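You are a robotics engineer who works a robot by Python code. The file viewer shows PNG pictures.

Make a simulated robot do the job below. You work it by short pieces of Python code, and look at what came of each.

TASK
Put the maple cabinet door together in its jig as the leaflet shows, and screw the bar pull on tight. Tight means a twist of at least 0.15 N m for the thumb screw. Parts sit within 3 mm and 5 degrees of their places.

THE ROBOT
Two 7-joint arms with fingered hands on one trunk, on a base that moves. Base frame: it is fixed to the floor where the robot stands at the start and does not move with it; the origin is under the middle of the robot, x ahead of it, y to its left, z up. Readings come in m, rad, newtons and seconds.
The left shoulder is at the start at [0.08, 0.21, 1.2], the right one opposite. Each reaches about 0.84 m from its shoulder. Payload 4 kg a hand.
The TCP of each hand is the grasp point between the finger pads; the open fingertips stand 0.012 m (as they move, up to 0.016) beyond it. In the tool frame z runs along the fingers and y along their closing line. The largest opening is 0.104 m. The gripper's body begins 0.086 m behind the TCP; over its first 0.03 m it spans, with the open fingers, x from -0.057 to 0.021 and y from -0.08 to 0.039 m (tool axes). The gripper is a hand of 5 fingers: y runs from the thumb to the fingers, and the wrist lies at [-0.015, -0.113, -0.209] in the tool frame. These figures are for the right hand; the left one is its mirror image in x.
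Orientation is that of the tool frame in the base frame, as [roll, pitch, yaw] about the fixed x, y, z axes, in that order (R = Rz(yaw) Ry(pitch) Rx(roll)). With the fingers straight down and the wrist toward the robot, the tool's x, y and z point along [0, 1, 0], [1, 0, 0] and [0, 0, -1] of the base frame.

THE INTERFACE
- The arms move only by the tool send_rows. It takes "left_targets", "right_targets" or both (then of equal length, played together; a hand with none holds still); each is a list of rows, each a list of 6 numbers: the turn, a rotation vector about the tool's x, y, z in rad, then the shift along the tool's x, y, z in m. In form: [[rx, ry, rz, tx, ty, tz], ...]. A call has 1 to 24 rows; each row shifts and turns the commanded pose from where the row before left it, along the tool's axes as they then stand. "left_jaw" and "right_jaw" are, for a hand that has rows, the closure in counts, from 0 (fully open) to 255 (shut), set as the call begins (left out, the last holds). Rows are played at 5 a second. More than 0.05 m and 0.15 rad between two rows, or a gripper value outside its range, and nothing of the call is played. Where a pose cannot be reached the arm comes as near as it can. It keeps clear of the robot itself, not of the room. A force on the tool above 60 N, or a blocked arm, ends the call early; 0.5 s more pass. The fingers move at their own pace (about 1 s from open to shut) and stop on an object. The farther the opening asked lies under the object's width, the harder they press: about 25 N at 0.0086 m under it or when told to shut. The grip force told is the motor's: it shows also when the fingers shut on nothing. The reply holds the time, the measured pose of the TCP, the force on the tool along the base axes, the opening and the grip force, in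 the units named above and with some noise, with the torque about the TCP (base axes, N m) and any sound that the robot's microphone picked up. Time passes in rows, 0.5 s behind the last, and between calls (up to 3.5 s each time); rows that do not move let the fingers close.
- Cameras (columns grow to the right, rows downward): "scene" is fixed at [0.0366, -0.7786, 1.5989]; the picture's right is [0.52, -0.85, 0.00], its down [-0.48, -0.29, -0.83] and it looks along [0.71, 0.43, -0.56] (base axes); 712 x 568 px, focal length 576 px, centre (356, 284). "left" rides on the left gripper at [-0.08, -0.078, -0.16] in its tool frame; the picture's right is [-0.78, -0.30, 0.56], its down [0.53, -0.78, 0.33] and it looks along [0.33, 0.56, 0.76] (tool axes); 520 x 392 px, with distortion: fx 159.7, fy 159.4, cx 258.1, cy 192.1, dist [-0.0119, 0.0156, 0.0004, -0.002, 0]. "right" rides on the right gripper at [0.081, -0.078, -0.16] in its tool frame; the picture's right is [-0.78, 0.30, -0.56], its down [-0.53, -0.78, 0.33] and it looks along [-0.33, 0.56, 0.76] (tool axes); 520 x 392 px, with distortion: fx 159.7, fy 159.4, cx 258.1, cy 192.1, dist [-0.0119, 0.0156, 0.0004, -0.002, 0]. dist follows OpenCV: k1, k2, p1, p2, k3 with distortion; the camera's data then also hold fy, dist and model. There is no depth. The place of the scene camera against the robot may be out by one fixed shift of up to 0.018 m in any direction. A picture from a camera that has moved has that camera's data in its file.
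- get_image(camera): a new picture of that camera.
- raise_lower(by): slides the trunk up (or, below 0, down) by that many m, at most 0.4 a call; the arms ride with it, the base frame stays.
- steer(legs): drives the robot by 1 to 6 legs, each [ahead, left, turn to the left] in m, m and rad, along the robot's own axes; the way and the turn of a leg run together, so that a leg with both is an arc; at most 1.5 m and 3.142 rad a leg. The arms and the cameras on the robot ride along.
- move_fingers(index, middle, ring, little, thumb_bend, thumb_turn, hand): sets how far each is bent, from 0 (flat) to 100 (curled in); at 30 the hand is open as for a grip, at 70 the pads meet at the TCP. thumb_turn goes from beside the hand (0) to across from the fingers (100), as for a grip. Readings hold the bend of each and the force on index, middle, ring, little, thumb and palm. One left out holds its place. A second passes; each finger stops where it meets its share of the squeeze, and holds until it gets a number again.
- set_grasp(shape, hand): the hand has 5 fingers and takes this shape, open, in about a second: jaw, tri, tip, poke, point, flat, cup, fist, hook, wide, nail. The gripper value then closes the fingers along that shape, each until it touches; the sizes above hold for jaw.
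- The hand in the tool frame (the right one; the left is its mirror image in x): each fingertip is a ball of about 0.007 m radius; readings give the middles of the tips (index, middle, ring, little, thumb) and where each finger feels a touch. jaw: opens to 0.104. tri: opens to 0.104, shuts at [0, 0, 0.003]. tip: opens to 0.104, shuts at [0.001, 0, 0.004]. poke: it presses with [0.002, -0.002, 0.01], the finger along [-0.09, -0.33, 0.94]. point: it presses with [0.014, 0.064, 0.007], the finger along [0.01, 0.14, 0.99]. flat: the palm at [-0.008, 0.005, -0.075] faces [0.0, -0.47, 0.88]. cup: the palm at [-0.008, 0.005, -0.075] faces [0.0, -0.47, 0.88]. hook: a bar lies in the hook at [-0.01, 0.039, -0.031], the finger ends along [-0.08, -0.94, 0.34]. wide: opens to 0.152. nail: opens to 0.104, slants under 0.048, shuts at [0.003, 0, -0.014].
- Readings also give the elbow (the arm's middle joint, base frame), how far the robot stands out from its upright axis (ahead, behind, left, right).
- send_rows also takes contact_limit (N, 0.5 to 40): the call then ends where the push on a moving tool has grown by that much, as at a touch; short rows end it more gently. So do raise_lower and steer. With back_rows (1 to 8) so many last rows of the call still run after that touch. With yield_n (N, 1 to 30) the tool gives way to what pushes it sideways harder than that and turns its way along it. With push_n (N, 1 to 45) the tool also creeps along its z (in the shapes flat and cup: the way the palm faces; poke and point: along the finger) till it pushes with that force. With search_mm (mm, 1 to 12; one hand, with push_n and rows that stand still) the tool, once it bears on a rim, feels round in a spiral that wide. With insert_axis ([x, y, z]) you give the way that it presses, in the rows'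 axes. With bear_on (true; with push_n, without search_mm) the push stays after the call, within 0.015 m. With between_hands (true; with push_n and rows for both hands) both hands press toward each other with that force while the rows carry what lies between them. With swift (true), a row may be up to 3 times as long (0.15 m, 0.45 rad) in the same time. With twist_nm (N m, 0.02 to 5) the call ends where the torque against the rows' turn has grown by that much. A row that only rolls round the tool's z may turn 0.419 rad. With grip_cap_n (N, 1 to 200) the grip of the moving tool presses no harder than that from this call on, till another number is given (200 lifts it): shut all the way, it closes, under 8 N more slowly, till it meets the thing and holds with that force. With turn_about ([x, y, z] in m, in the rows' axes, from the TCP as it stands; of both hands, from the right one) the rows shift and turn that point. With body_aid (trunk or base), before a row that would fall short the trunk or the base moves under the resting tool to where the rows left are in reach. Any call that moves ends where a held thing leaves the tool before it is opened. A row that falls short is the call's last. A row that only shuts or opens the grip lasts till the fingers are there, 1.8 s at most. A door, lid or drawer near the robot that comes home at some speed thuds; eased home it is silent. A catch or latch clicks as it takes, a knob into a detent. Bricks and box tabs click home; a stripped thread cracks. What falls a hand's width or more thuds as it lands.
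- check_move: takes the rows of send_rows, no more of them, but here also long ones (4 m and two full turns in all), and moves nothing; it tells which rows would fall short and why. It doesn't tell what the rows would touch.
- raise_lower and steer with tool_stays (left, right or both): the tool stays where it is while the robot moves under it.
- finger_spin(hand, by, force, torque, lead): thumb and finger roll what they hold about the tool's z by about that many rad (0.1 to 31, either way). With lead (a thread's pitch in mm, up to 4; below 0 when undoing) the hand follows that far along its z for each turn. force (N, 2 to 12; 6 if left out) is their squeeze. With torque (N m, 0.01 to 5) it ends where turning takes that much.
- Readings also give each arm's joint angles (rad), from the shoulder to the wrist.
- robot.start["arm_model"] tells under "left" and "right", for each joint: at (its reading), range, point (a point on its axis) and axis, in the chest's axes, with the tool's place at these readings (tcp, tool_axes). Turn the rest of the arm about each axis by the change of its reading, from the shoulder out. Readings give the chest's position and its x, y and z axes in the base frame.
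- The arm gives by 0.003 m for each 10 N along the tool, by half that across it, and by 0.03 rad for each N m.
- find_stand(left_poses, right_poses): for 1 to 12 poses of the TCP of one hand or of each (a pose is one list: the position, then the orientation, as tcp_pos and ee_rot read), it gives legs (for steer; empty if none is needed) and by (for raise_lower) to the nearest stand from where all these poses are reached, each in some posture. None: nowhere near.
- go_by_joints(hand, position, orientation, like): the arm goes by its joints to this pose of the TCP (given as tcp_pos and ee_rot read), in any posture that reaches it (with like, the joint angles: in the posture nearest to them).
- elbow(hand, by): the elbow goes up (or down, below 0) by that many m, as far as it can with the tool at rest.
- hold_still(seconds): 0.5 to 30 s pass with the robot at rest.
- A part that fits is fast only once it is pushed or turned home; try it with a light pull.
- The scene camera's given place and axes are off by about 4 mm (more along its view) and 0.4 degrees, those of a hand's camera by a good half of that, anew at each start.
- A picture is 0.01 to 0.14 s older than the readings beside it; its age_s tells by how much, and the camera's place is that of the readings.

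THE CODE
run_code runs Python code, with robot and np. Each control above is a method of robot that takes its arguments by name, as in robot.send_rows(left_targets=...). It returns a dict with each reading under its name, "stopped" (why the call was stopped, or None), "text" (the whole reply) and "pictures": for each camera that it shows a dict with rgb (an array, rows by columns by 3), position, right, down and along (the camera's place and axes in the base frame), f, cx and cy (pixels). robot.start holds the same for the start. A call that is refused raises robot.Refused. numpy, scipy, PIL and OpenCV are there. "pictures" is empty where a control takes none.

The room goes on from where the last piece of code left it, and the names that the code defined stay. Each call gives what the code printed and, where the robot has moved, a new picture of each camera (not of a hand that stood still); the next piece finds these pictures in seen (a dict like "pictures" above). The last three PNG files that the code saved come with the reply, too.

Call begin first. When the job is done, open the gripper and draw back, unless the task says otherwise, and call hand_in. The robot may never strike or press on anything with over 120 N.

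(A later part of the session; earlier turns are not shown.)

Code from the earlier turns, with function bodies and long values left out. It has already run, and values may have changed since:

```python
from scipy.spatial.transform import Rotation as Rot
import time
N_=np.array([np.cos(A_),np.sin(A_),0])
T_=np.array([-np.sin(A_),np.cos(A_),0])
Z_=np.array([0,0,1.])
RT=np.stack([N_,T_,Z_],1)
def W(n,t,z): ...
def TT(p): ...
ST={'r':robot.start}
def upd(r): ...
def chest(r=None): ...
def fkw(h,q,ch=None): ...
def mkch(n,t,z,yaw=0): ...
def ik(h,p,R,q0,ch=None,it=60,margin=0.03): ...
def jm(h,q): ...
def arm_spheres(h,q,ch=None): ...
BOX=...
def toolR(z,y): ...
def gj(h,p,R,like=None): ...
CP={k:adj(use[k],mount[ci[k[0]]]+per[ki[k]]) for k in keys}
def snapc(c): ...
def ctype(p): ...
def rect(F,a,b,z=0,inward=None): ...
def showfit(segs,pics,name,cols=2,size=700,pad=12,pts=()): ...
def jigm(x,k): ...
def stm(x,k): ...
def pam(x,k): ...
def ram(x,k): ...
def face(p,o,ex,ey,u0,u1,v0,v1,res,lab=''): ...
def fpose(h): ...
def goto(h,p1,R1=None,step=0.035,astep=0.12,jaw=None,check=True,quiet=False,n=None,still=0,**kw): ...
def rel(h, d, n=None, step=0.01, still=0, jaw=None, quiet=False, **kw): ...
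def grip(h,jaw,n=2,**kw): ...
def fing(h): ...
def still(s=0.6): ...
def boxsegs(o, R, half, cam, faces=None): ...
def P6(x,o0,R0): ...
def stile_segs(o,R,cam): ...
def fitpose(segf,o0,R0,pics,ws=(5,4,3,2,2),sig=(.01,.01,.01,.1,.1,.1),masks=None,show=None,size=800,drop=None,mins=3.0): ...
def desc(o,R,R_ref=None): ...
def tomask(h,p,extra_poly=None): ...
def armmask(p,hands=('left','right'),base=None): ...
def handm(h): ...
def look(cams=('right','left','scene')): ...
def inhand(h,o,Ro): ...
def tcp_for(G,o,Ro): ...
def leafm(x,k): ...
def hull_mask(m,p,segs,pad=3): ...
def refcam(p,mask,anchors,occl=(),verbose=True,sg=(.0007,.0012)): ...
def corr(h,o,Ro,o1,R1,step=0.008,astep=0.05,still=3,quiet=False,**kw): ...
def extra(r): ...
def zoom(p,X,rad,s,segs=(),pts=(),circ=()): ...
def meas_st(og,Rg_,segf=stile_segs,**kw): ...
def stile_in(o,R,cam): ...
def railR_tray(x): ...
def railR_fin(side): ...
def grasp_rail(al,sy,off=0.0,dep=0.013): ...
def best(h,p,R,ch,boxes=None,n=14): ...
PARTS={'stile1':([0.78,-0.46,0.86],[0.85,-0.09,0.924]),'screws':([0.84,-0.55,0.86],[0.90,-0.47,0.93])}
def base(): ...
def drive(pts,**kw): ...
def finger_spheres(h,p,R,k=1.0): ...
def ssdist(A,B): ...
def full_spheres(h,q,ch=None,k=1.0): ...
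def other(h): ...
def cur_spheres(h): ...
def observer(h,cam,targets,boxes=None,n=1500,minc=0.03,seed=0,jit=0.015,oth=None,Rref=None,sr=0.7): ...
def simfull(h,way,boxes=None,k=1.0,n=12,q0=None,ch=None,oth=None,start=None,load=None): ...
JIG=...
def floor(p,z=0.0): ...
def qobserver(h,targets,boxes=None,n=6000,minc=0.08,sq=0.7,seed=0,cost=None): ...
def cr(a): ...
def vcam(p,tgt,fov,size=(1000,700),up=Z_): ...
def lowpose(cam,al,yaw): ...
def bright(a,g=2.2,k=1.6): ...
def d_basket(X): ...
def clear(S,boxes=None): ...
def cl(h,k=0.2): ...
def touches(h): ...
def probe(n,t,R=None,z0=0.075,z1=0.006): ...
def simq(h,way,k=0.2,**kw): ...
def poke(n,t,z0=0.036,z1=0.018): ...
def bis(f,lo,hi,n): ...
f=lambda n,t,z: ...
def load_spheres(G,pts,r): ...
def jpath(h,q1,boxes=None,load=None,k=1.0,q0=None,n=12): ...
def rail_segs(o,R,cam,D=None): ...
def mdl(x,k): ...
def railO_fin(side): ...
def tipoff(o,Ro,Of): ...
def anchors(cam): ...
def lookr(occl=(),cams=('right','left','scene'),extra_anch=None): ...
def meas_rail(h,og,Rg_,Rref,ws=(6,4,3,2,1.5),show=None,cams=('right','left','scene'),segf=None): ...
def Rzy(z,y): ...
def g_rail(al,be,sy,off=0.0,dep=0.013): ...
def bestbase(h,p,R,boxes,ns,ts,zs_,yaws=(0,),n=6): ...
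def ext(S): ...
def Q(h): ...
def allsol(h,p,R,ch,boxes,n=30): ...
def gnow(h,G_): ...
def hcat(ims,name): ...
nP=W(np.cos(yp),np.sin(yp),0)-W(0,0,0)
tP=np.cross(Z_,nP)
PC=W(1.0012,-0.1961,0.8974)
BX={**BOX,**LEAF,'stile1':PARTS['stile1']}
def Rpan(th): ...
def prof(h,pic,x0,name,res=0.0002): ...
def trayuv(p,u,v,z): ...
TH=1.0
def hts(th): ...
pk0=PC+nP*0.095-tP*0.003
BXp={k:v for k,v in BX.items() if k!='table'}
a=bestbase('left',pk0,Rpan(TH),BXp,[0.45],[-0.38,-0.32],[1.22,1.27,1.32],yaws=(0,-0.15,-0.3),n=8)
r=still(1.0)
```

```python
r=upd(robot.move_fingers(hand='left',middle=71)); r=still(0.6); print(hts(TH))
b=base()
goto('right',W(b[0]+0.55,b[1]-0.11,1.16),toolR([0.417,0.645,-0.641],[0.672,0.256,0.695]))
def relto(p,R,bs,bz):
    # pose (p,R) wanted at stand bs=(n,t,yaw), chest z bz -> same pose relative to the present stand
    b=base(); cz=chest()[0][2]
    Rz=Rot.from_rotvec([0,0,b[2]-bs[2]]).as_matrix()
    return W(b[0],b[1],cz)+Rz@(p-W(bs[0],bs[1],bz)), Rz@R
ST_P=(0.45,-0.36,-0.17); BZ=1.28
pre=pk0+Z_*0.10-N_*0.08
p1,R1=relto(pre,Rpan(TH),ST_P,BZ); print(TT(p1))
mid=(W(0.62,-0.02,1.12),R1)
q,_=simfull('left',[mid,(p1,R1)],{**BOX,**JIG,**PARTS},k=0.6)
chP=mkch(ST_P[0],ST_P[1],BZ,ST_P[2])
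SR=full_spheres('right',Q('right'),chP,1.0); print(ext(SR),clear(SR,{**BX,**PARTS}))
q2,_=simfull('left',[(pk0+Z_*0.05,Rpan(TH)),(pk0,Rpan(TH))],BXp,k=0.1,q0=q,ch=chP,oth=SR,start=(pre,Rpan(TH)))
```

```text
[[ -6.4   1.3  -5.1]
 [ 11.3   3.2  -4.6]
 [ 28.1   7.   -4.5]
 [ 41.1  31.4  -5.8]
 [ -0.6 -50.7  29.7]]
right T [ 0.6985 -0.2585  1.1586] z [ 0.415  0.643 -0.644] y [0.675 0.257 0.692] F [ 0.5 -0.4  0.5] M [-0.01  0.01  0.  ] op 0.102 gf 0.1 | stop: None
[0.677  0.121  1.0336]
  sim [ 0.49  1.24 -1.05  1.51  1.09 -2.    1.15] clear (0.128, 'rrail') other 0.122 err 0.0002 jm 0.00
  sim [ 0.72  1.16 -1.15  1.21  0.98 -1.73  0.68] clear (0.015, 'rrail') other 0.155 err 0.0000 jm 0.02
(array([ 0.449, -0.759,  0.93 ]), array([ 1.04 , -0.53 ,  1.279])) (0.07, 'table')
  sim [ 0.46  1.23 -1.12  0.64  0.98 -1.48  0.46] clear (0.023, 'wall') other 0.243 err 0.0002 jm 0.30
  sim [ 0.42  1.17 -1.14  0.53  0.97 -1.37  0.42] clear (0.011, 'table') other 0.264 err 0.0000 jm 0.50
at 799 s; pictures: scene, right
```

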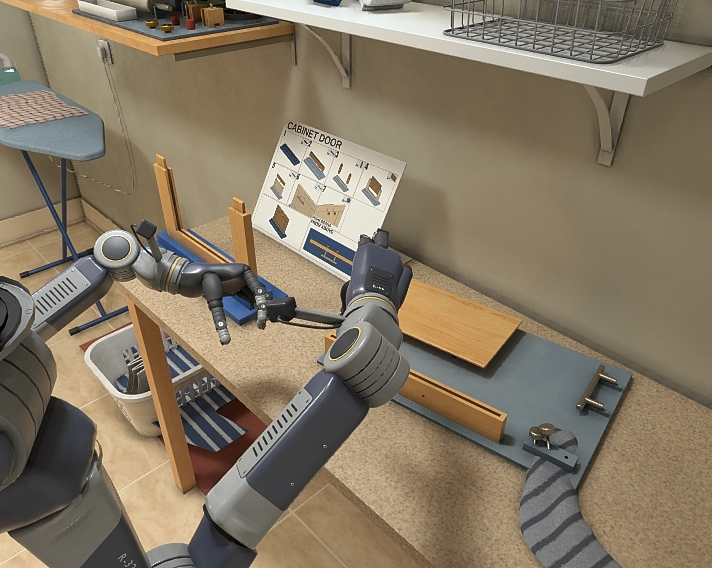

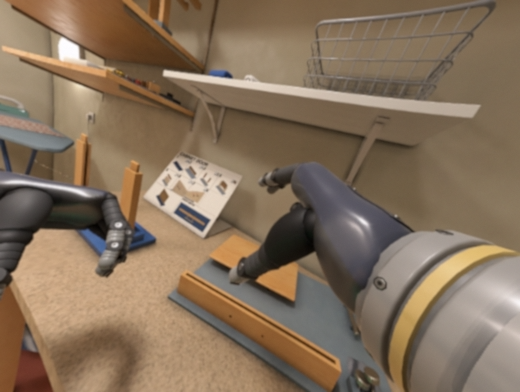

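```python
piv=PC-nP*0.066-Z_*0.003
def arc(phi,L=0.143): return piv+L*(nP*np.cos(phi)+Z_*np.sin(phi))-tP*0.003
seq=[(pk0+Z_*0.05,Rpan(TH)),(pk0,Rpan(TH)),(pk0-0.025*nP,Rpan(TH)),(arc(0.4),Rpan(TH)),(arc(1.0),Rpan(TH)),(arc(1.57)+Z_*0.03,Rpan(1.57))]
t0=time.time()
res=[]
for bs in [(0.45,-0.36,-0.17),(0.45,-0.33,-0.3),(0.45,-0.33,-0.4)]:
  for bz in (1.28,1.34,1.40):
    ch=mkch(bs[0],bs[1],bz,bs[2]); row=[]
    for p,R in seq:
        s=allsol('left',p,R,ch,BXp,n=10)
        s=[x for x in s if x[1][0]>0.01 and x[2][5]<0 and abs(x[2][6])<1.8]
        row.append(s[0][0] if s else None)
    SR=full_spheres('right',Q('right'),ch,1.0)
    print(bs,bz,row,clear(SR,{**BX,**PARTS}))
print(time.time()-t0)
```

```text
(0.45, -0.36, -0.17) 1.28 [0.54, 0.5, 0.47, 0.53, 0.41, None] (0.07, 'table')
(0.45, -0.36, -0.17) 1.34 [0.47, 0.27, 0.44, 0.46, 0.49, None] (0.121, 'rwall')
(0.45, -0.36, -0.17) 1.4 [0.2, None, 0.23, 0.43, 0.4, 0.2] (0.113, 'wshelf')
(0.45, -0.33, -0.3) 1.28 [0.03, 0.05, 0.06, 0.03, 0.11, None] (0.081, 'table')
(0.45, -0.33, -0.3) 1.34 [0.05, 0.53, 0.6, 0.04, 0.07, None] (0.109, 'rwall')
(0.45, -0.33, -0.3) 1.4 [0.5, 0.22, 0.5, 0.59, None, 0.26] (0.109, 'rwall')
(0.45, -0.33, -0.4) 1.28 [0.04, 0.42, 0.39, 0.04, 0.05, None] (0.082, 'rwall')
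(0.45, -0.33, -0.4) 1.34 [0.44, 0.62, 0.56, 0.38, None, 0.12] (0.082, 'rwall')
(0.45, -0.33, -0.4) 1.4 [0.64, 0.43, 0.64, 0.55, 0.27, 0.31] (0.082, 'rwall')
11.968008995056152
at 799 s; pictures: none, as the robot has not moved
```

```python
r=upd(robot.raise_lower(by=0.045)); print(r['stopped'])
drive([(0.25,-0.34,-0.3),(0.45,-0.34,-0.3)],contact_limit=15)
print(ST['r']['stands out'])
def nullbest(h,p,R,q,ch,boxes,steps=14,d=0.12):
    out=[]
    q=ik(h,p,R,q,ch)[0]
    for sg in (1,-1):
        qq=q.copy(); prev=None
        for i in range(steps):
            pq,Rq=fkw(h,qq,ch)[:2]; J=np.zeros((6,7))
            for j in range(7):
                q2=qq.copy(); q2[j]+=1e-4; p2,R2=fkw(h,q2,ch)[:2]
                J[:,j]=np.r_[(p2-pq),Rot.from_matrix(R2@Rq.T).as_rotvec()]/1e-4
            v=np.linalg.svd(J)[2][-1]
            if prev is None: v=v*np.sign(v[2]+1e-9)*sg
            elif v@prev<0: v=-v
            prev=v
            c=clear(arm_spheres(h,qq,ch),boxes); out.append((round(jm(h,qq),2),c,np.round(qq,2)))
            qq,e=ik(h,p,R,qq+d*v,ch)[:2]
            if e>0.002: break
    out.sort(key=lambda a:-min(a[0],a[1][0]*30)); return out[0]
q=Q('left'); ch=chest()
for p,R in [(pk0+Z_*0.08-0.06*N_,Rpan(TH))]+seq:
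    x=nullbest('left',p,R,np.array([0.46,1.23,-1.12,0.64,0.98,-1.48,0.46]),ch,BXp); print(x)
```

```text
None
base [ 0.4475 -0.3436 -0.297 ] z 1.3667 None
   left [ 0.8907 -0.4643  1.1124] clear (0.139, 'table') elbow [ 0.58 -0.16  1.07]
   right [ 0.9411 -0.6091  1.2047] clear (0.096, 'rwall') elbow [ 0.51 -0.64  1.08]
[0.611, 0.27, 0.281, 0.345]
(0.77, (0.079, 'brR'), array([ 0.87,  1.29, -1.75,  1.09,  1.34, -1.23,  0.77]))
(0.59, (0.026, 'wall'), array([ 0.6 ,  1.08, -1.16,  0.63,  0.93, -1.33,  0.46]))
(0.4, (0.026, 'wall'), array([ 0.51,  1.04, -1.14,  0.43,  0.94, -1.19,  0.39]))
(0.62, (0.051, 'wall'), array([ 0.63,  0.98, -1.19,  0.66,  0.89, -1.25,  0.49]))
(0.81, (0.055, 'wall'), array([ 0.74,  1.27, -1.75,  0.86,  1.4 , -1.18,  0.66]))
(0.72, (0.05, 'brR'), array([ 0.91,  1.41, -1.77,  1.28,  1.41, -1.28,  0.89]))
(0.45, (0.114, 'brR'), array([ 1.25,  1.06, -1.71,  2.11,  0.44, -1.55,  1.29]))
at 812 s; pictures: scene, right, left
```

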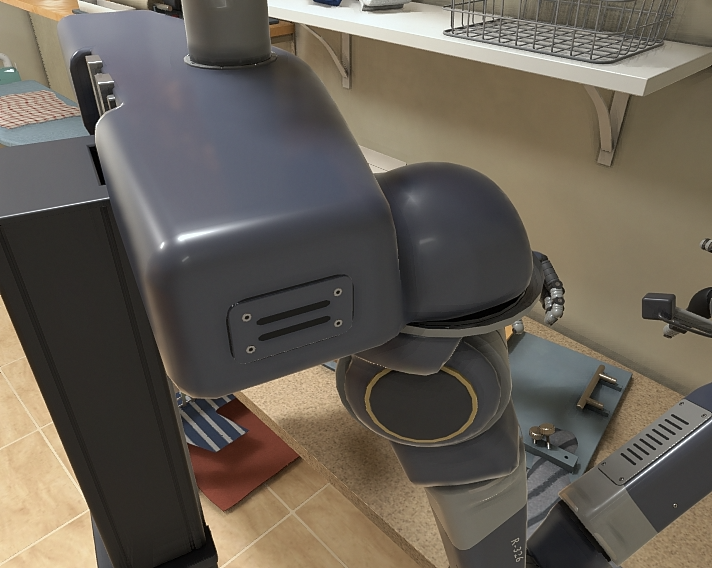

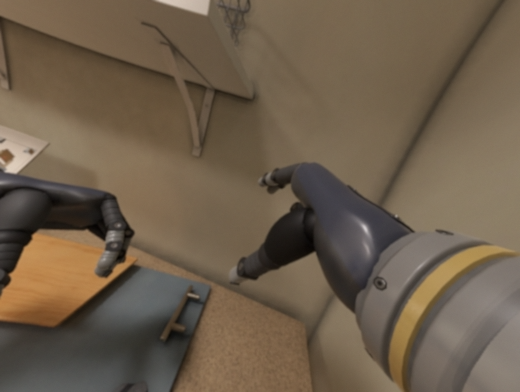

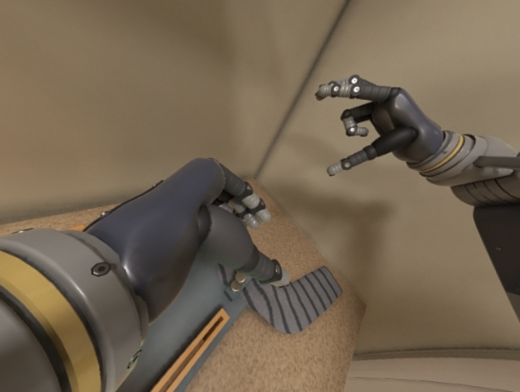

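```python
pre=pk0+Z_*0.08-0.06*N_
print(Q('left'))
p,R=fpose('left')
Rh=Rot.from_rotvec(0.5*Rot.from_matrix(Rpan(TH)@R.T).as_rotvec()).as_matrix()@R
way=[(W(0.98,-0.30,1.03),Rh),(pre,Rpan(TH))]
q,o_=simfull('left',way,{**BX,**PARTS},k=0.4)
if o_[:,0].min()>0.02 and o_[:,2].max()<0.002:
    goto('left',*way[0]); print(Q('left'))
    goto('left',*way[1]); print(Q('left'), TT(np.array(ST['r']['left_elbow'])))
```

```text
[-0.115  0.038  0.126  1.878  0.977 -1.101  0.227]
  sim [ 0.15  0.4   0.21  1.59  0.49 -1.67  0.17] clear (0.07, 'brR') other 0.133 err 0.0000 jm 0.34
  sim [ 0.28  0.7   0.03  1.09 -0.03 -1.71  0.16] clear (0.043, 'panel') other 0.292 err 0.0000 jm 0.27
left T [ 0.9806 -0.3005  1.0299] z [-0.349 -0.523 -0.778] y [ 0.937 -0.175 -0.302] F [ 1.1 -0.4  0.5] M [0.04 0.02 0.01] op 0.0491 gf 0.0 | stop: None
[ 0.157  0.393  0.208  1.599  0.497 -1.67   0.176]
left T [ 1.0349 -0.1825  0.97  ] z [-0.534 -0.092 -0.84 ] y [ 0.828  0.142 -0.542] F [-0.2  0.6  0.3] M [ 0.   -0.04  0.01] op 0.0491 gf 0.0 | stop: None
[ 0.286  0.689  0.028  1.107 -0.028 -1.721  0.155] [ 0.7597 -0.1673  1.1227]
at 816 s; pictures: scene, left
```

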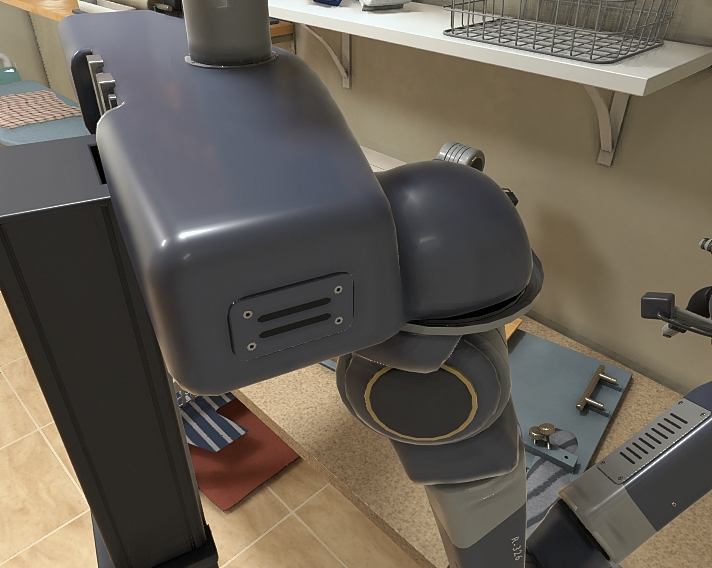

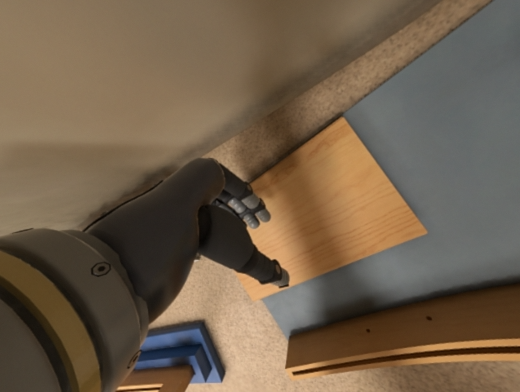

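```python
r=upd(robot.elbow(hand='left',by=0.15)); print(r['stopped'],Q('left'),TT(np.array(r['left_elbow'])))
tg=np.array([PC+nP*0.087,PC+nP*0.11+Z_*0.05,PC-nP*0.087,PC+Z_*0.13])
PARTS['pull']=([0.98,-0.55,0.86],[1.12,-0.46,0.90])
for cam in (W(1.0,-0.52,1.02),W(0.95,-0.5,1.0),W(0.92,-0.55,1.02)):
    ob=observer('right',cam,tg,{**BX,**PARTS},n=2500,minc=0.035,sr=0.9)
    print(TT(cam),len(ob) if ob is not None else None)
    if ob:
        for x in ob[:3]: print([np.round(y,2) if isinstance(y,np.ndarray) else y for y in x])
```

```text
None [-0.284  1.262  1.693  1.112 -1.306 -1.26  -0.415] [ 0.8111 -0.3369  1.2761]
[ 1.   -0.52  1.02] 3
[np.float64(0.7382706964783313), np.float64(-0.5975707525037726), np.float64(1.0458543581885857)]
[array([ 0.99, -0.13, -0.02]), array([0.08, 0.44, 0.89]), array([-0.1 , -0.89,  0.45])]
[np.float64(-0.07968513002578774), np.float64(0.734401647206911), np.float64(-0.35541099286623207), np.float64(0.5391502818113377), np.float64(1.5166192110169807), np.float64(-1.8706867639505702), np.float64(1.2717688291611802)]
[ 0.95 -0.5   1.  ] 3
[np.float64(0.9669093660560703), np.float64(-0.6347926189918756), np.float64(1.0155239734346544)]
[array([-0.56, -0.1 ,  0.82]), array([0.16, 0.96, 0.23]), array([-0.81,  0.26, -0.52])]
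[np.float64(-0.24288247086807999), np.float64(1.013813386045414), np.float64(-0.5501948490885193), np.float64(0.24497471160461043), np.float64(1.9514162801932504), np.float64(-1.0366042320268536), np.float64(-2.821731268433551)]
[ 0.92 -0.55  1.02] 3
[np.float64(0.9029759796468037), np.float64(-0.6553205000482218), np.float64(1.033845427161773)]
[array([-0.73,  0.08,  0.68]), array([0.58, 0.58, 0.56]), array([-0.35,  0.81, -0.47])]
[np.float64(-0.1244265671214109), np.float64(0.9065821018215885), np.float64(-0.48563959268154167), np.float64(0.21056714088890569), np.float64(2.2425348711969217), np.float64(-1.3526663313546792), np.float64(-2.4552387007376044)]
at 819 s; pictures: scene
```

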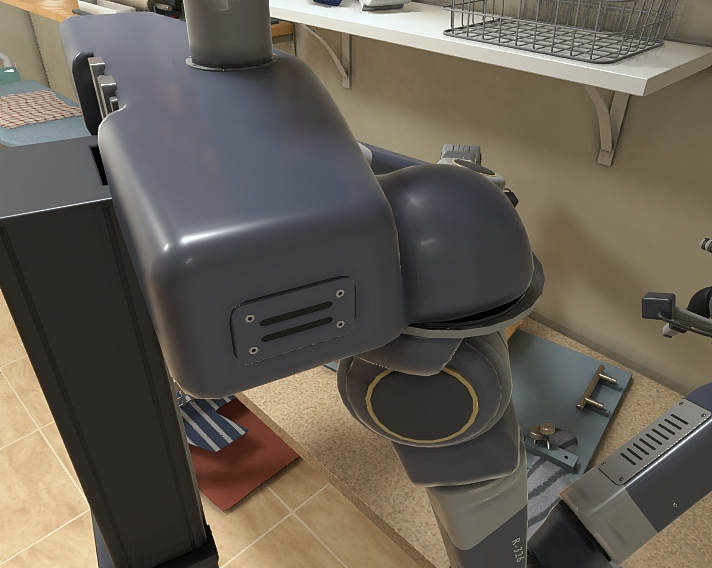

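```python
r=upd(robot.elbow(hand='left',by=-0.16)); print(r['stopped'],Q('left'),TT(np.array(r['left_elbow'])))
ch=chest()
def elb(h,q,ch):
    return TT(fkw(h,q,ch)[2][3]) if len(fkw(h,q,ch))>2 else None
p,R=fpose('left')
R2=Rpan(1.35); p2=W(0.97,-0.18,1.0)
q,_=simfull('left',[(p2,R2)],{**BX,**PARTS},k=0.4); print(elb('left',q,ch))
for dt in (-0.1,0.1):
    q,_=simfull('left',[(p2+dt*T_,R2)],{**BX,**PARTS},k=0.4); print(dt,elb('left',q,ch))
print(TT(fkw('left',q,ch)[2][0]),TT(fkw('left',q,ch)[2][1]),TT(fkw('left',q,ch)[2][5]))
```

```text
None [ 0.066  0.723  0.431  1.107 -0.286 -1.696  0.01 ] [ 0.7615 -0.2164  1.1312]
  sim [-0.12  0.3   0.44  1.78 -0.19 -1.62  0.09] clear (0.045, 'panel') other 0.290 err 0.0000 jm 0.31
[ 0.6464 -0.1987  1.0746]
  sim [-0.33  0.35  0.35  1.7  -0.3  -1.64  0.37] clear (0.018, 'brR') other 0.194 err 0.0000 jm 0.31
-0.1 [ 0.6499 -0.2176  1.0784]
  sim [ 0.13  0.35  0.53  1.74 -0.09 -1.62 -0.22] clear (0.045, 'panel') other 0.317 err 0.0000 jm 0.31
0.1 [ 0.6676 -0.1868  1.0785]
[ 0.5854 -0.1612  1.4365] [ 0.5854 -0.1614  1.3665] [ 0.9035 -0.0766  1.229 ]
at 821 s; pictures: scene
```

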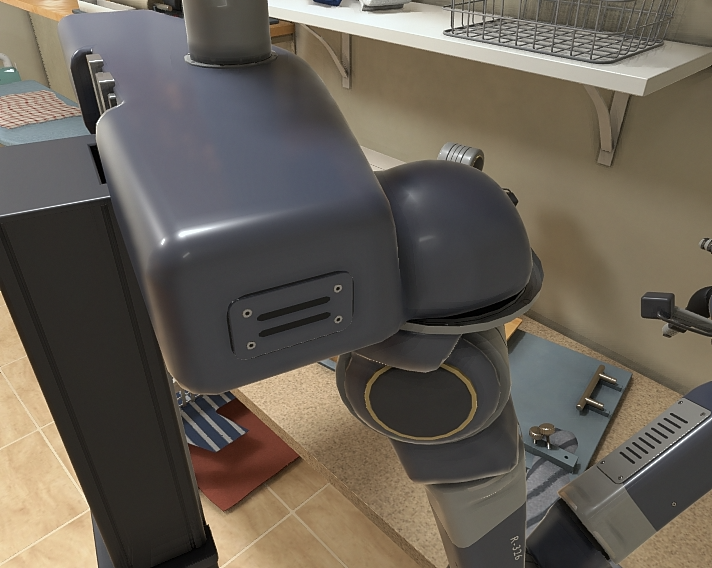

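```python
p2=W(0.96,-0.17,1.02)
goto('left',p2,R2)
qo=ik('left',p2,R2,np.array([0.9,0.6,-0.9,1.7,0.5,-1.6,0.6]),ch)[0]; print(np.round(qo,2),elb('left',qo,ch))
c=jpath('left',qo,{**BX,**PARTS},k=0.5)
if c[0]>0.025:
    gj('left',p2,R2,like=qo); print(Q('left'),TT(np.array(ST['r']['left_elbow'])))
```

```text
left T [ 0.96   -0.1706  1.02  ] z [-0.211 -0.04  -0.977] y [ 0.962  0.17  -0.215] F [-0.3 -0.1  0.7] M [ 0.02 -0.06  0.03] op 0.0493 gf 0.1 | stop: None
[ 1.11  0.47 -1.04  1.85  0.23 -1.69  0.51] [ 0.6596 -0.058   1.0942]
  jpath (0.076, 'brR') other 0.288
left T [ 0.9597 -0.1694  1.0189] z [-0.219 -0.038 -0.975] y [ 0.96   0.172 -0.223] F [ 0.5  0.3 -0.6] M [-0.   -0.02  0.01] op 0.0492 gf 0.0 | stop: None
[ 1.082  0.443 -0.983  1.847  0.202 -1.693  0.469] [ 0.6567 -0.0701  1.0921]
at 825 s; pictures: scene, left
```

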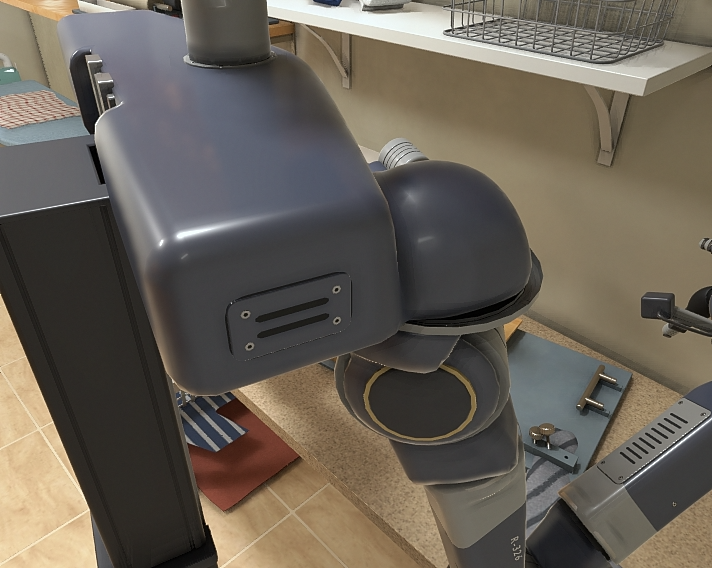

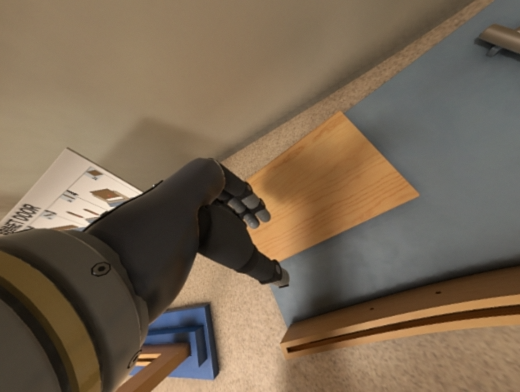

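```python
goto('left',pre,Rpan(TH))
r=upd(robot.elbow(hand='left',by=0.11)); print(r['stopped'],Q('left'),TT(np.array(r['left_elbow'])))
p,R=fpose('right'); c=p+R@np.array([0.081,-0.078,-0.16]); print(TT(c))
for yw,cc in ((0.5,(0.88,-0.6,1.12)),(0.6,(0.92,-0.6,1.12)),(0.4,(0.9,-0.6,1.1))):
    Rz=Rot.from_rotvec([0,0,yw]).as_matrix()
    p1=W(*cc)+Rz@(p-c); R1=Rz@R
    print(TT(p1)); q,o_=simfull('right',[(p1,R1)],{**BX,**PARTS},k=1.0)
```

```text
left T [ 1.0354 -0.1837  0.9728] z [-0.528 -0.09  -0.844] y [ 0.832  0.142 -0.536] F [-0.6  0.5 -0.3] M [ 0.02 -0.03  0.03] op 0.0492 gf 0.1 | stop: None
None [ 0.892  1.197 -1.592  1.115  1.183 -1.328  0.742] [0.8039 0.0099 1.2535]
[ 0.7627 -0.621   1.2799]
[ 1.0315 -0.5023  1.0442]
  sim [ 0.18  0.72 -0.46  0.71  1.85 -1.12 -1.39] clear (0.09, 'pull') other 0.189 err 0.0000 jm 0.68
[ 1.061  -0.4876  1.0442]
  sim [ 0.02  0.97 -0.4   0.26  1.94 -1.24 -1.58] clear (0.06, 'wall') other 0.173 err 0.0001 jm 0.22
[ 1.0605 -0.5179  1.0242]
  sim [ 0.12  0.78 -0.4   0.54  1.91 -1.05 -1.5 ] clear (0.064, 'wall') other 0.215 err 0.0001 jm 0.51
at 828 s; pictures: scene, left
```

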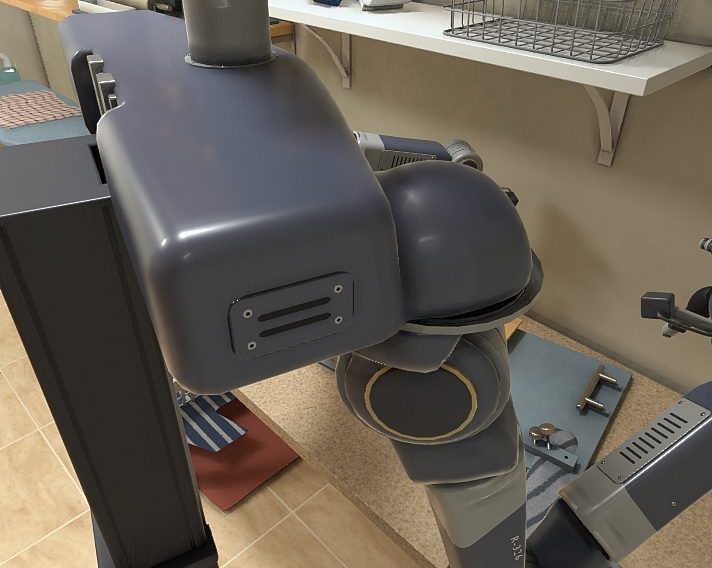

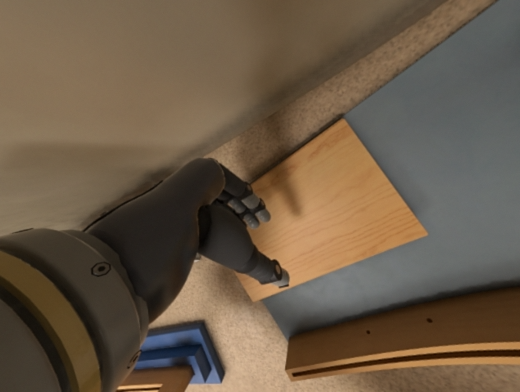

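```python
Rz=Rot.from_rotvec([0,0,0.42]).as_matrix()
goto('right',W(0.9,-0.58,1.075)+Rz@(p-c),Rz@R)
PD={'th':0.003,'L':0.137,'H':0.087}
def panel_segs(o,R,cam): return boxsegs(o,R,np.array([PD['th'],PD['L'],PD['H']]),cam)
RP0=np.c_[np.cross(tP,nP),tP,nP]
pics,masks=look(('right','left'))
op,Rp_=fitpose(panel_segs,PC,RP0,pics,ws=(4,3,2,1.5),masks=masks,show='fit.png',sig=(0.01,0.01,0.001,0.003,0.003,0.05))
desc(op,Rp_,RP0); print((op-PC)@nP,(op-PC)@tP)
```

```text
right T [ 1.0606 -0.4937  0.9986] z [ 0.33   0.694 -0.64 ] y [0.635 0.339 0.694] F [ 0.5 -0.1 -0.5] M [-0.01  0.02  0.  ] op 0.102 gf 0.0 | stop: None
x [ 0.0009 -0.0017  0.0016 -0.0105  0.0001 -0.0049] 
sd [0.0001 0.0001 0.0002 0.0011 0.0019 0.0011] {'right': (132, 0.17), 'left': (135, 0.07)}
at [ 1.0021 -0.1978  0.899 ] rot(deg, n t z) [-0.6   0.01 -0.28]
0.0005582078178020162 -0.0017958531713373838
at 830 s; pictures: scene, right, fit.png
```

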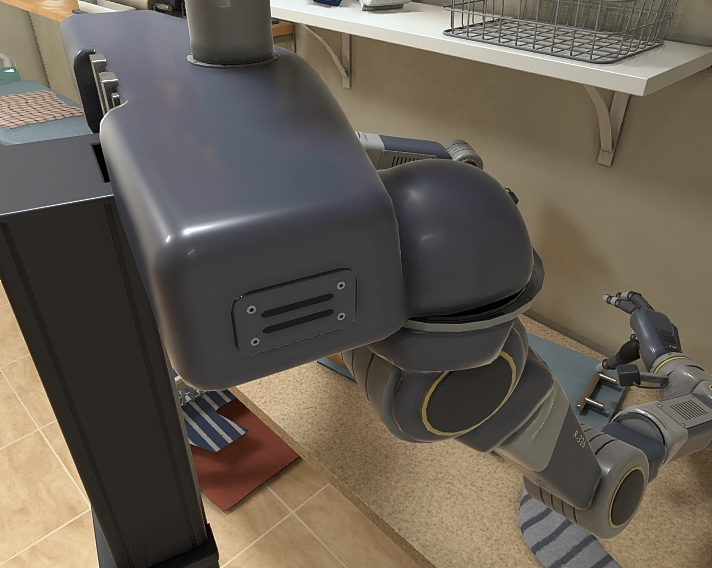

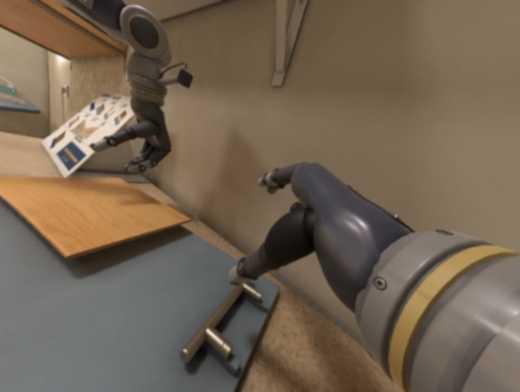

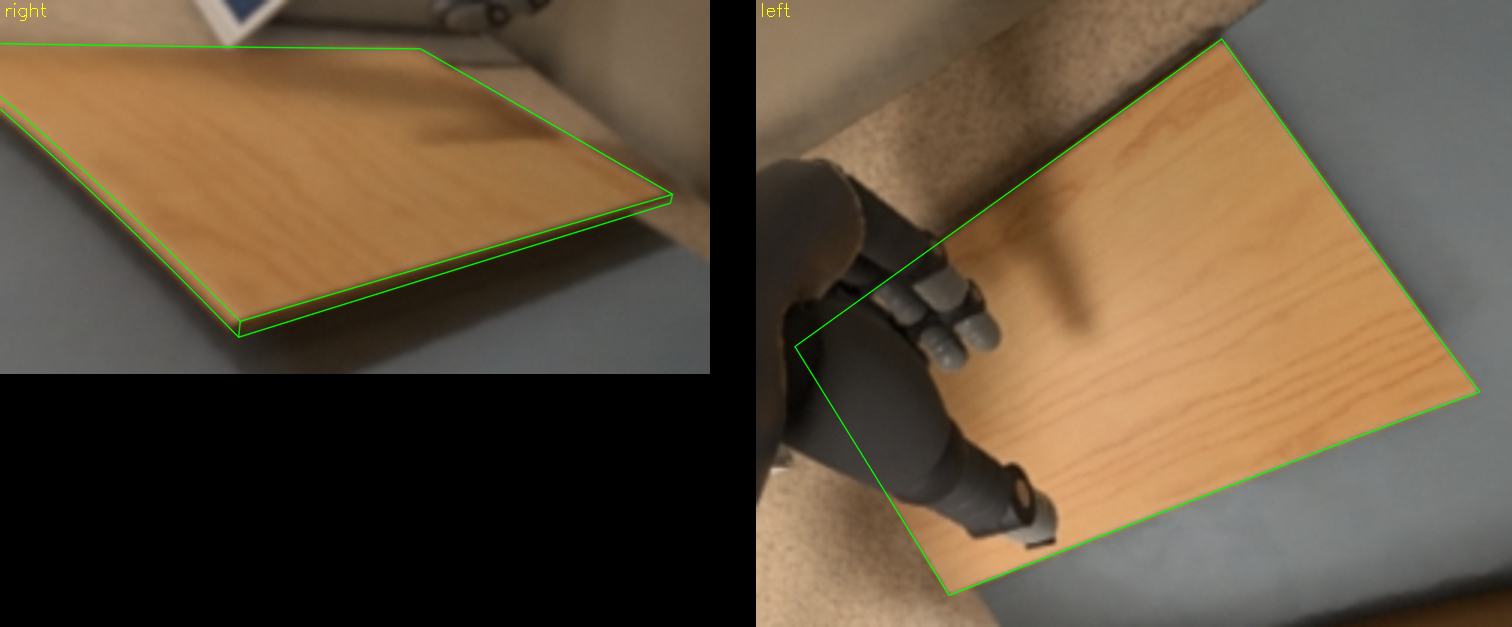

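```python
CP['rp3']=pics['right']
pk0=PC+nP*0.099-tP*0.004; pk0[2]=0.8885
goto('left',pk0+Z_*0.045,Rpan(TH),step=0.012,contact_limit=4)
r=goto('left',pk0,Rpan(TH),step=0.005,still=2,contact_limit=3)
touches('left'); print(Q('left'))
pr=snapc('right'); pl=snapc('left')
hcat([bright(zoom(pr,pk0,35,10),1.8,1.4),bright(zoom(pl,pk0,60,6),1.8,1.4)],'z.png')
```

```text
left T [ 1.0987 -0.1821  0.9336] z [-0.533 -0.095 -0.84 ] y [ 0.827  0.15  -0.542] F [0.3 0.5 0.2] M [ 0.02 -0.03  0.04] op 0.0492 gf 0.0 | stop: None
left T [ 1.0997 -0.1831  0.8884] z [-0.533 -0.095 -0.84 ] y [ 0.827  0.15  -0.542] F [-0.1  0.2 -0.1] M [ 0.01 -0.01  0.  ] op 0.0492 gf 0.2 | stop: None
[ 0.531  1.112 -1.456  0.421  1.243 -1.131  0.412]
at 836 s; pictures: scene, left, z.png
```

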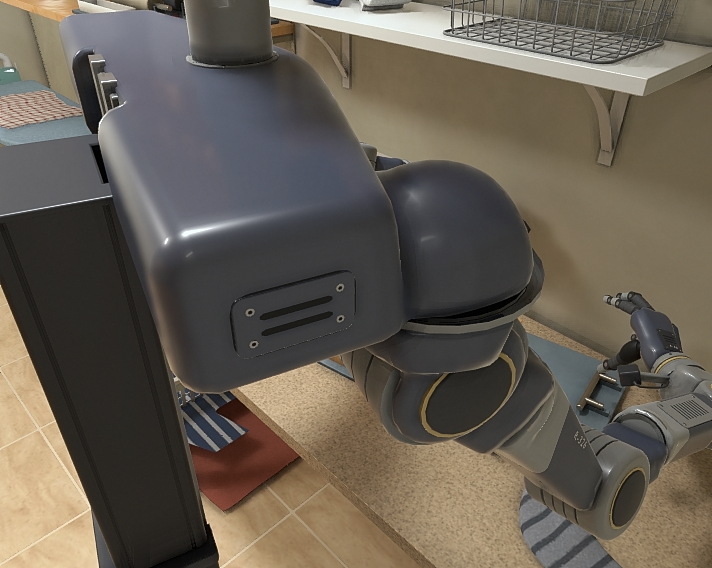

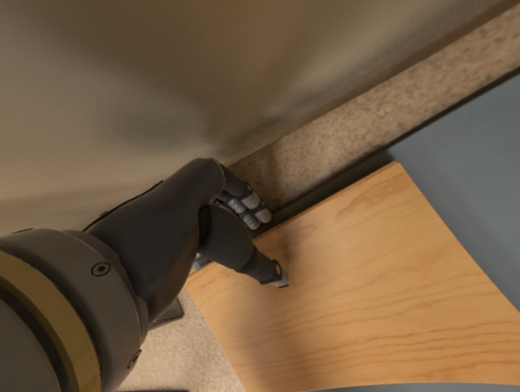

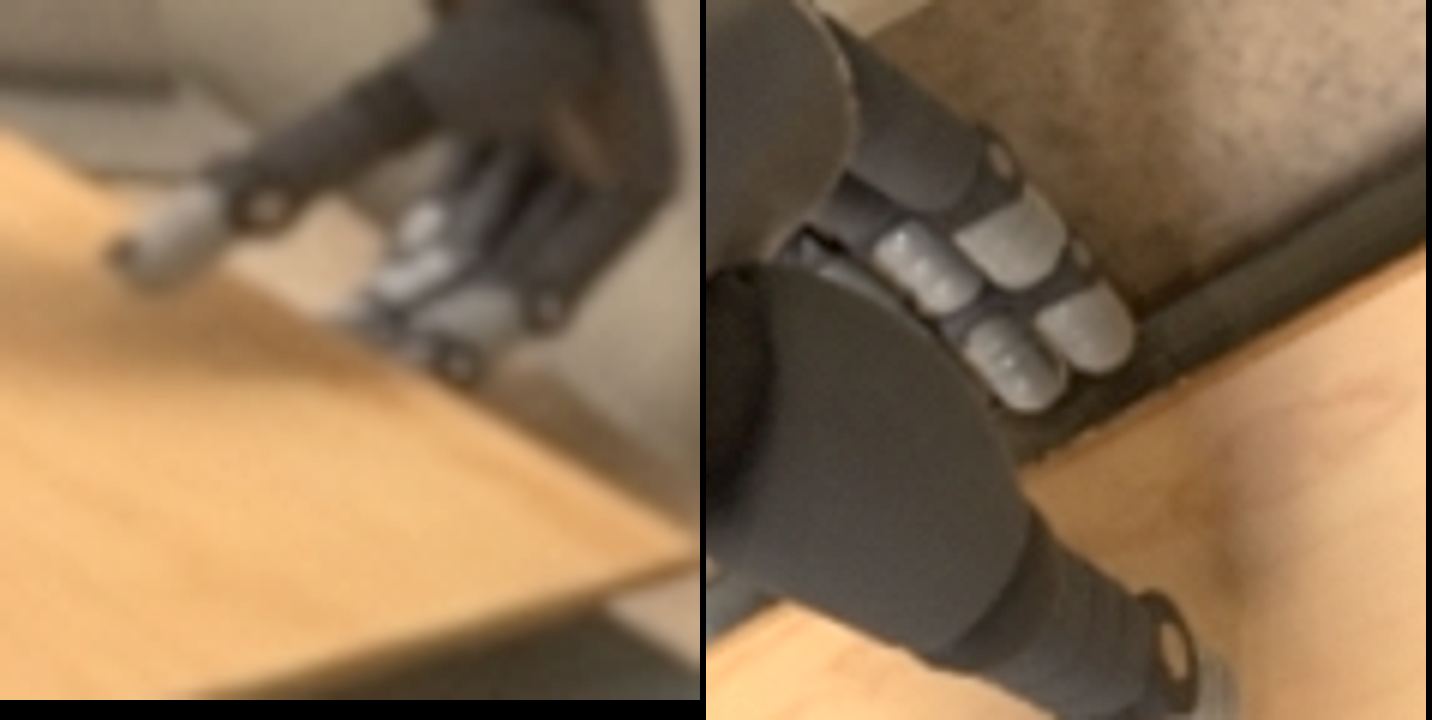

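```python
def relb(h,d,**kw): return rel(h,RT.T@np.array(d),**kw)
def ptouch(h): 
    r=ST['r']; print('   ff',r[h+'_finger forces'],'tips',np.round(np.array(r[h+'_fingertips'])*1000,1).tolist())
r=relb('left',-0.014*nP,step=0.002,still=1,contact_limit=2.5); ptouch('left')
r=relb('left',-0.004*Z_,step=0.0005,still=1,contact_limit=1.5); ptouch('left')
p,R=fpose('left'); print((p-PC)@nP,p[2])
def mpan(og,Rg,sig=(0.01,0.01,0.01,0.1,0.1,0.1),cams=('right','left'),ws=(4,3,2,1.5),show='fit.png',ref=None):
    pics,masks=look(cams)
    o_,R_=fitpose(panel_segs,og,Rg,pics,ws=ws,masks=masks,show=show,sig=sig)
    desc(o_,R_,RP0 if ref is None else ref); return o_,R_
op,Rp_=mpan(op,Rp_,sig=(0.01,0.01,0.001,0.003,0.003,0.05)); print((op-PC)@nP)
```

```text
left T [ 1.0844 -0.1862  0.889 ] z [-0.533 -0.095 -0.84 ] y [ 0.827  0.15  -0.542] F [ 0.4  0.4 -0.7] M [-0.03  0.   -0.01] op 0.0492 gf 0.0 | stop: None
   ff [0.0, 0.1, 0.0, 0.1, 0.0, 0.0] tips [[-6.4, 3.9, 3.6], [11.3, 5.2, 2.1], [28.1, 8.3, 0.0], [41.1, 29.5, -12.1], [-0.6, -58.7, 2.4]]
left T [ 1.0857 -0.1858  0.8849] z [-0.536 -0.1   -0.838] y [ 0.825  0.15  -0.545] F [ 0.1 -0.3  0.7] M [-0.    0.01 -0.01] op 0.0492 gf 0.0 | stop: None
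   ff [0.0, 0.0, 0.0, 0.1, 0.1, 0.0] tips [[-6.4, 3.9, 3.6], [11.3, 5.2, 2.1], [28.1, 8.3, 0.0], [41.1, 29.5, -12.1], [-0.6, -58.7, 2.4]]
0.08509701530330276 0.8853078215635695
x [ 0.0008  0.0008  0.0001  0.0003  0.0028 -0.0004] 
sd [0.0001 0.0001 0.0001 0.0007 0.0015 0.001 ] {'right': (120, 0.29), 'left': (222, 0.1)}
at [ 1.0028 -0.1969  0.8991] rot(deg, n t z) [-0.58  0.16 -0.3 ]
0.0014520733034820215
at 840 s; pictures: scene, left, fit.png
```

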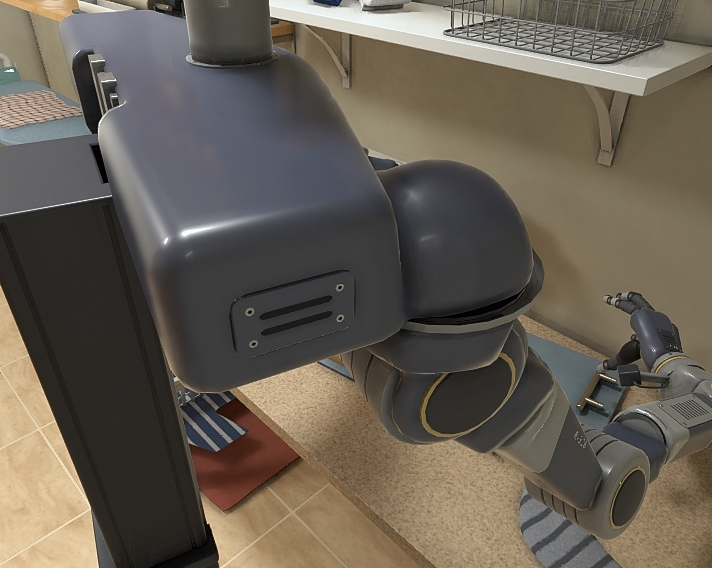

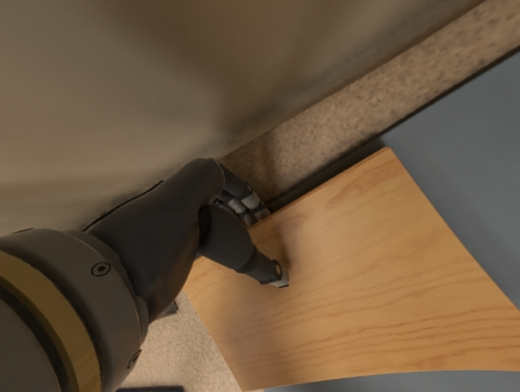

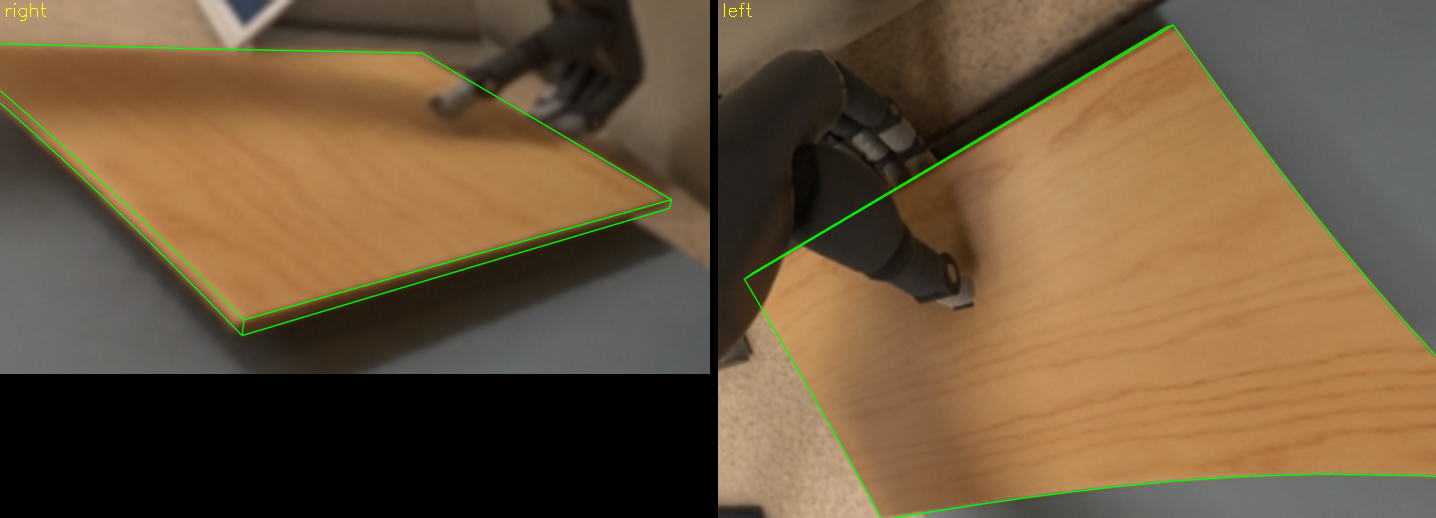

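```python
r=relb('left',-0.015*nP+0.0003*Z_,step=0.0015,still=2,contact_limit=2.5); ptouch('left')
p,R=fpose('left'); print((p-PC)@nP,p[2])
op,Rp_=mpan(op,Rp_,sig=(0.01,0.01,0.002,0.003,0.02,0.05)); print((op-PC)@nP, 'index depth',0.087+(op-PC)@nP-((p-PC)@nP+0.0013))
```

```text
left T [ 1.0695 -0.1888  0.8852] z [-0.534 -0.098 -0.84 ] y [ 0.826  0.15  -0.543] F [-0.1 -0.1  0.3] M [0. 0. 0.] op 0.0492 gf 0.1 | stop: None
  > left_mean force (n t z) [0.58 0.13 0.2 ]
   ff [0.1, 0.1, 0.0, 0.0, 0.0, 0.1] tips [[-6.4, 3.9, 3.6], [11.3, 5.2, 2.1], [28.1, 8.3, 0.0], [41.1, 29.5, -12.1], [-0.6, -58.7, 2.4]]
0.06882073228891618 0.885565265455436
x [-0.0002  0.0007 -0.0003 -0.     -0.0004 -0.0022] 
sd [0.0001 0.0001 0.0001 0.0007 0.0018 0.0009] {'right': (115, 0.34), 'left': (228, 0.06)}
at [ 1.0026 -0.1963  0.8988] rot(deg, n t z) [-0.58  0.15 -0.43]
0.001358167750032164 index depth 0.01823743546111599
at 843 s; pictures: scene, left, fit.png
```

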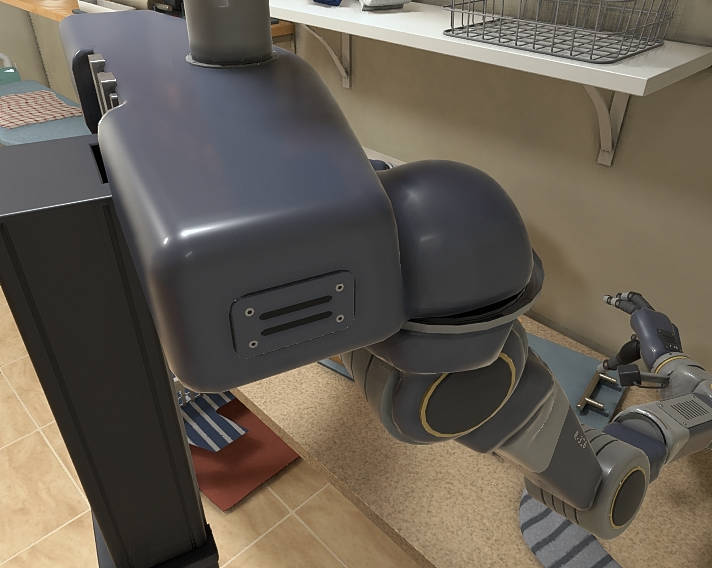

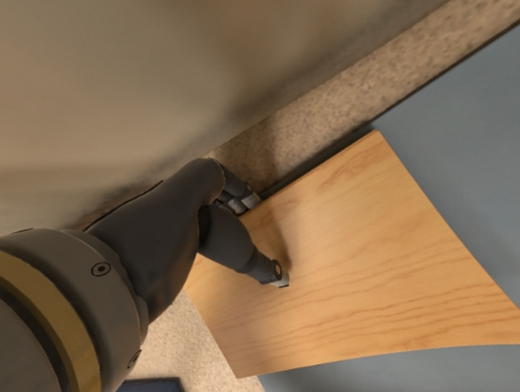

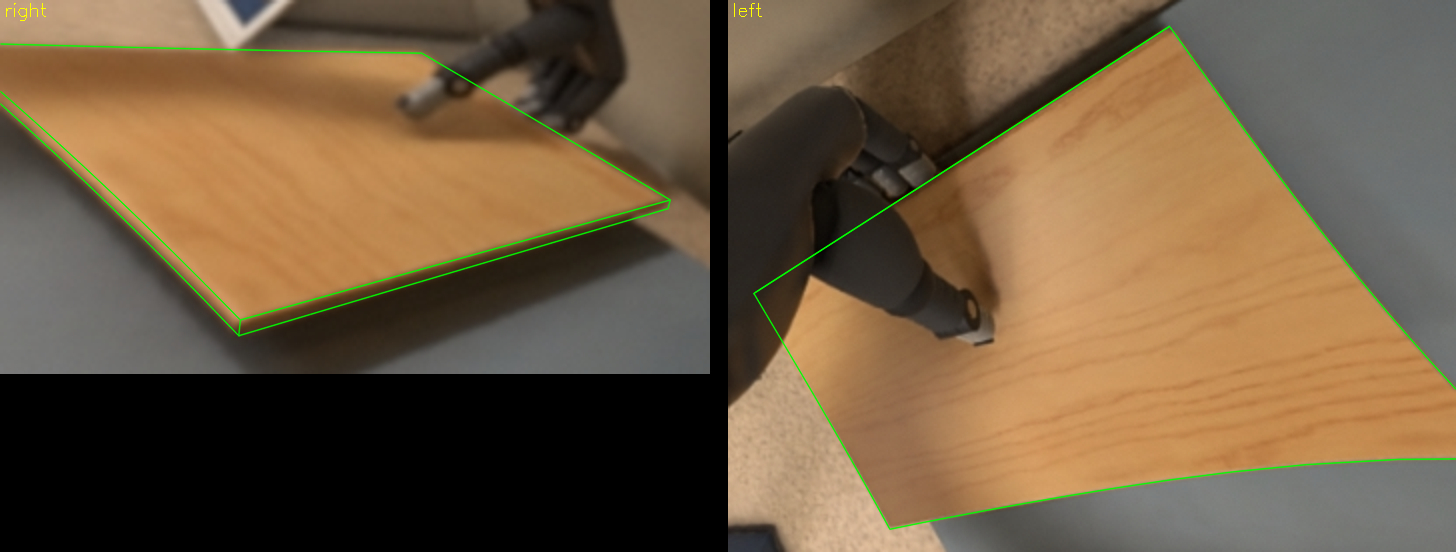

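```python
def tipat(phi,L=0.136): return piv+L*(nP*np.cos(phi)+Z_*np.sin(phi))+0.007*(nP*np.sin(phi)-Z_*np.cos(phi))
def panat(phi):
    Rr=Rot.from_rotvec(-tP*phi).as_matrix(); return piv+Rr@(op0-piv),Rr@RP0
op0=op.copy()
r=relb('left',0.007*Z_,step=0.002,contact_limit=4)
for a,b_ in ((0,0.16),(0.16,0.32)):
    r=relb('left',tipat(b_)-tipat(a),step=0.004,still=1,contact_limit=4); ptouch('left')
r=still(0.6)
op,Rp_=mpan(*panat(0.32),ws=(8,5,3,2,1.5))
def pinfo(op,Rp_):
    G_=inhand('left',op,Rp_); t_=np.array(ST['r']['left_fingertips'])
    loc=(t_-G_[0])@G_[1]
    print('tips in panel frame (x,y,depth) mm',np.round(np.c_[loc[:,:2],PD['H']-loc[:,2]]*1000,1).tolist(),'misalign',np.round(np.degrees(np.arctan2(G_[1][1,2],-G_[1][2,2])),1),'low edge',np.round(TT(op-PD['H']*Rp_[:,2]),4)); return G_
Gp=pinfo(op,Rp_)
```

```text
left T [ 1.0695 -0.1884  0.8933] z [-0.536 -0.098 -0.838] y [ 0.825  0.15  -0.545] F [ 0.8  0.3 -1.4] M [0.02 0.04 0.  ] op 0.0484 gf 0.4 | stop: None
left T [ 1.0685 -0.188   0.9136] z [-0.535 -0.099 -0.839] y [ 0.825  0.149 -0.544] F [ 0.8  0.6 -0.4] M [0.   0.02 0.01] op 0.0505 gf 0.3 | stop: None
   ff [0.3, 0.6, 0.0, 0.0, 0.0, 0.0] tips [[-6.0, 7.1, 2.8], [10.5, 5.0, 1.6], [28.1, 8.3, 0.0], [41.1, 29.5, -12.1], [-0.6, -58.7, 2.4]]
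left T [ 1.065  -0.19    0.9353] z [-0.536 -0.097 -0.839] y [ 0.825  0.15  -0.544] F [-1.  -0.8 -0.8] M [-0.01 -0.02 -0.03] op 0.047 gf 0.2 | stop: None
   ff [0.6, 0.0, 0.0, 0.1, 0.0, 0.1] tips [[-5.0, 1.9, 3.0], [10.6, 3.8, 2.6], [28.1, 8.3, 0.0], [41.1, 29.5, -12.1], [-0.6, -58.7, 2.4]]
x [-0.0045  0.0012 -0.0011 -0.0503  0.028   0.0233] 
sd [0.0002 0.0001 0.0002 0.0012 0.0021 0.0015] {'right': (108, 0.26), 'left': (119, 0.11)}
at [ 0.9934 -0.1959  0.9186] rot(deg, n t z) [  0.55 -16.4    1.73]
tips in panel frame (x,y,depth) mm [[11.1, -14.6, 13.1], [7.3, 2.2, 11.6], [9.8, 19.0, 7.6], [17.5, 31.7, -15.7], [-38.4, -10.1, 53.9]] misalign 40.8 low edge [ 0.9117 -0.2136  0.8944]
at 849 s; pictures: scene, left, fit.png
```

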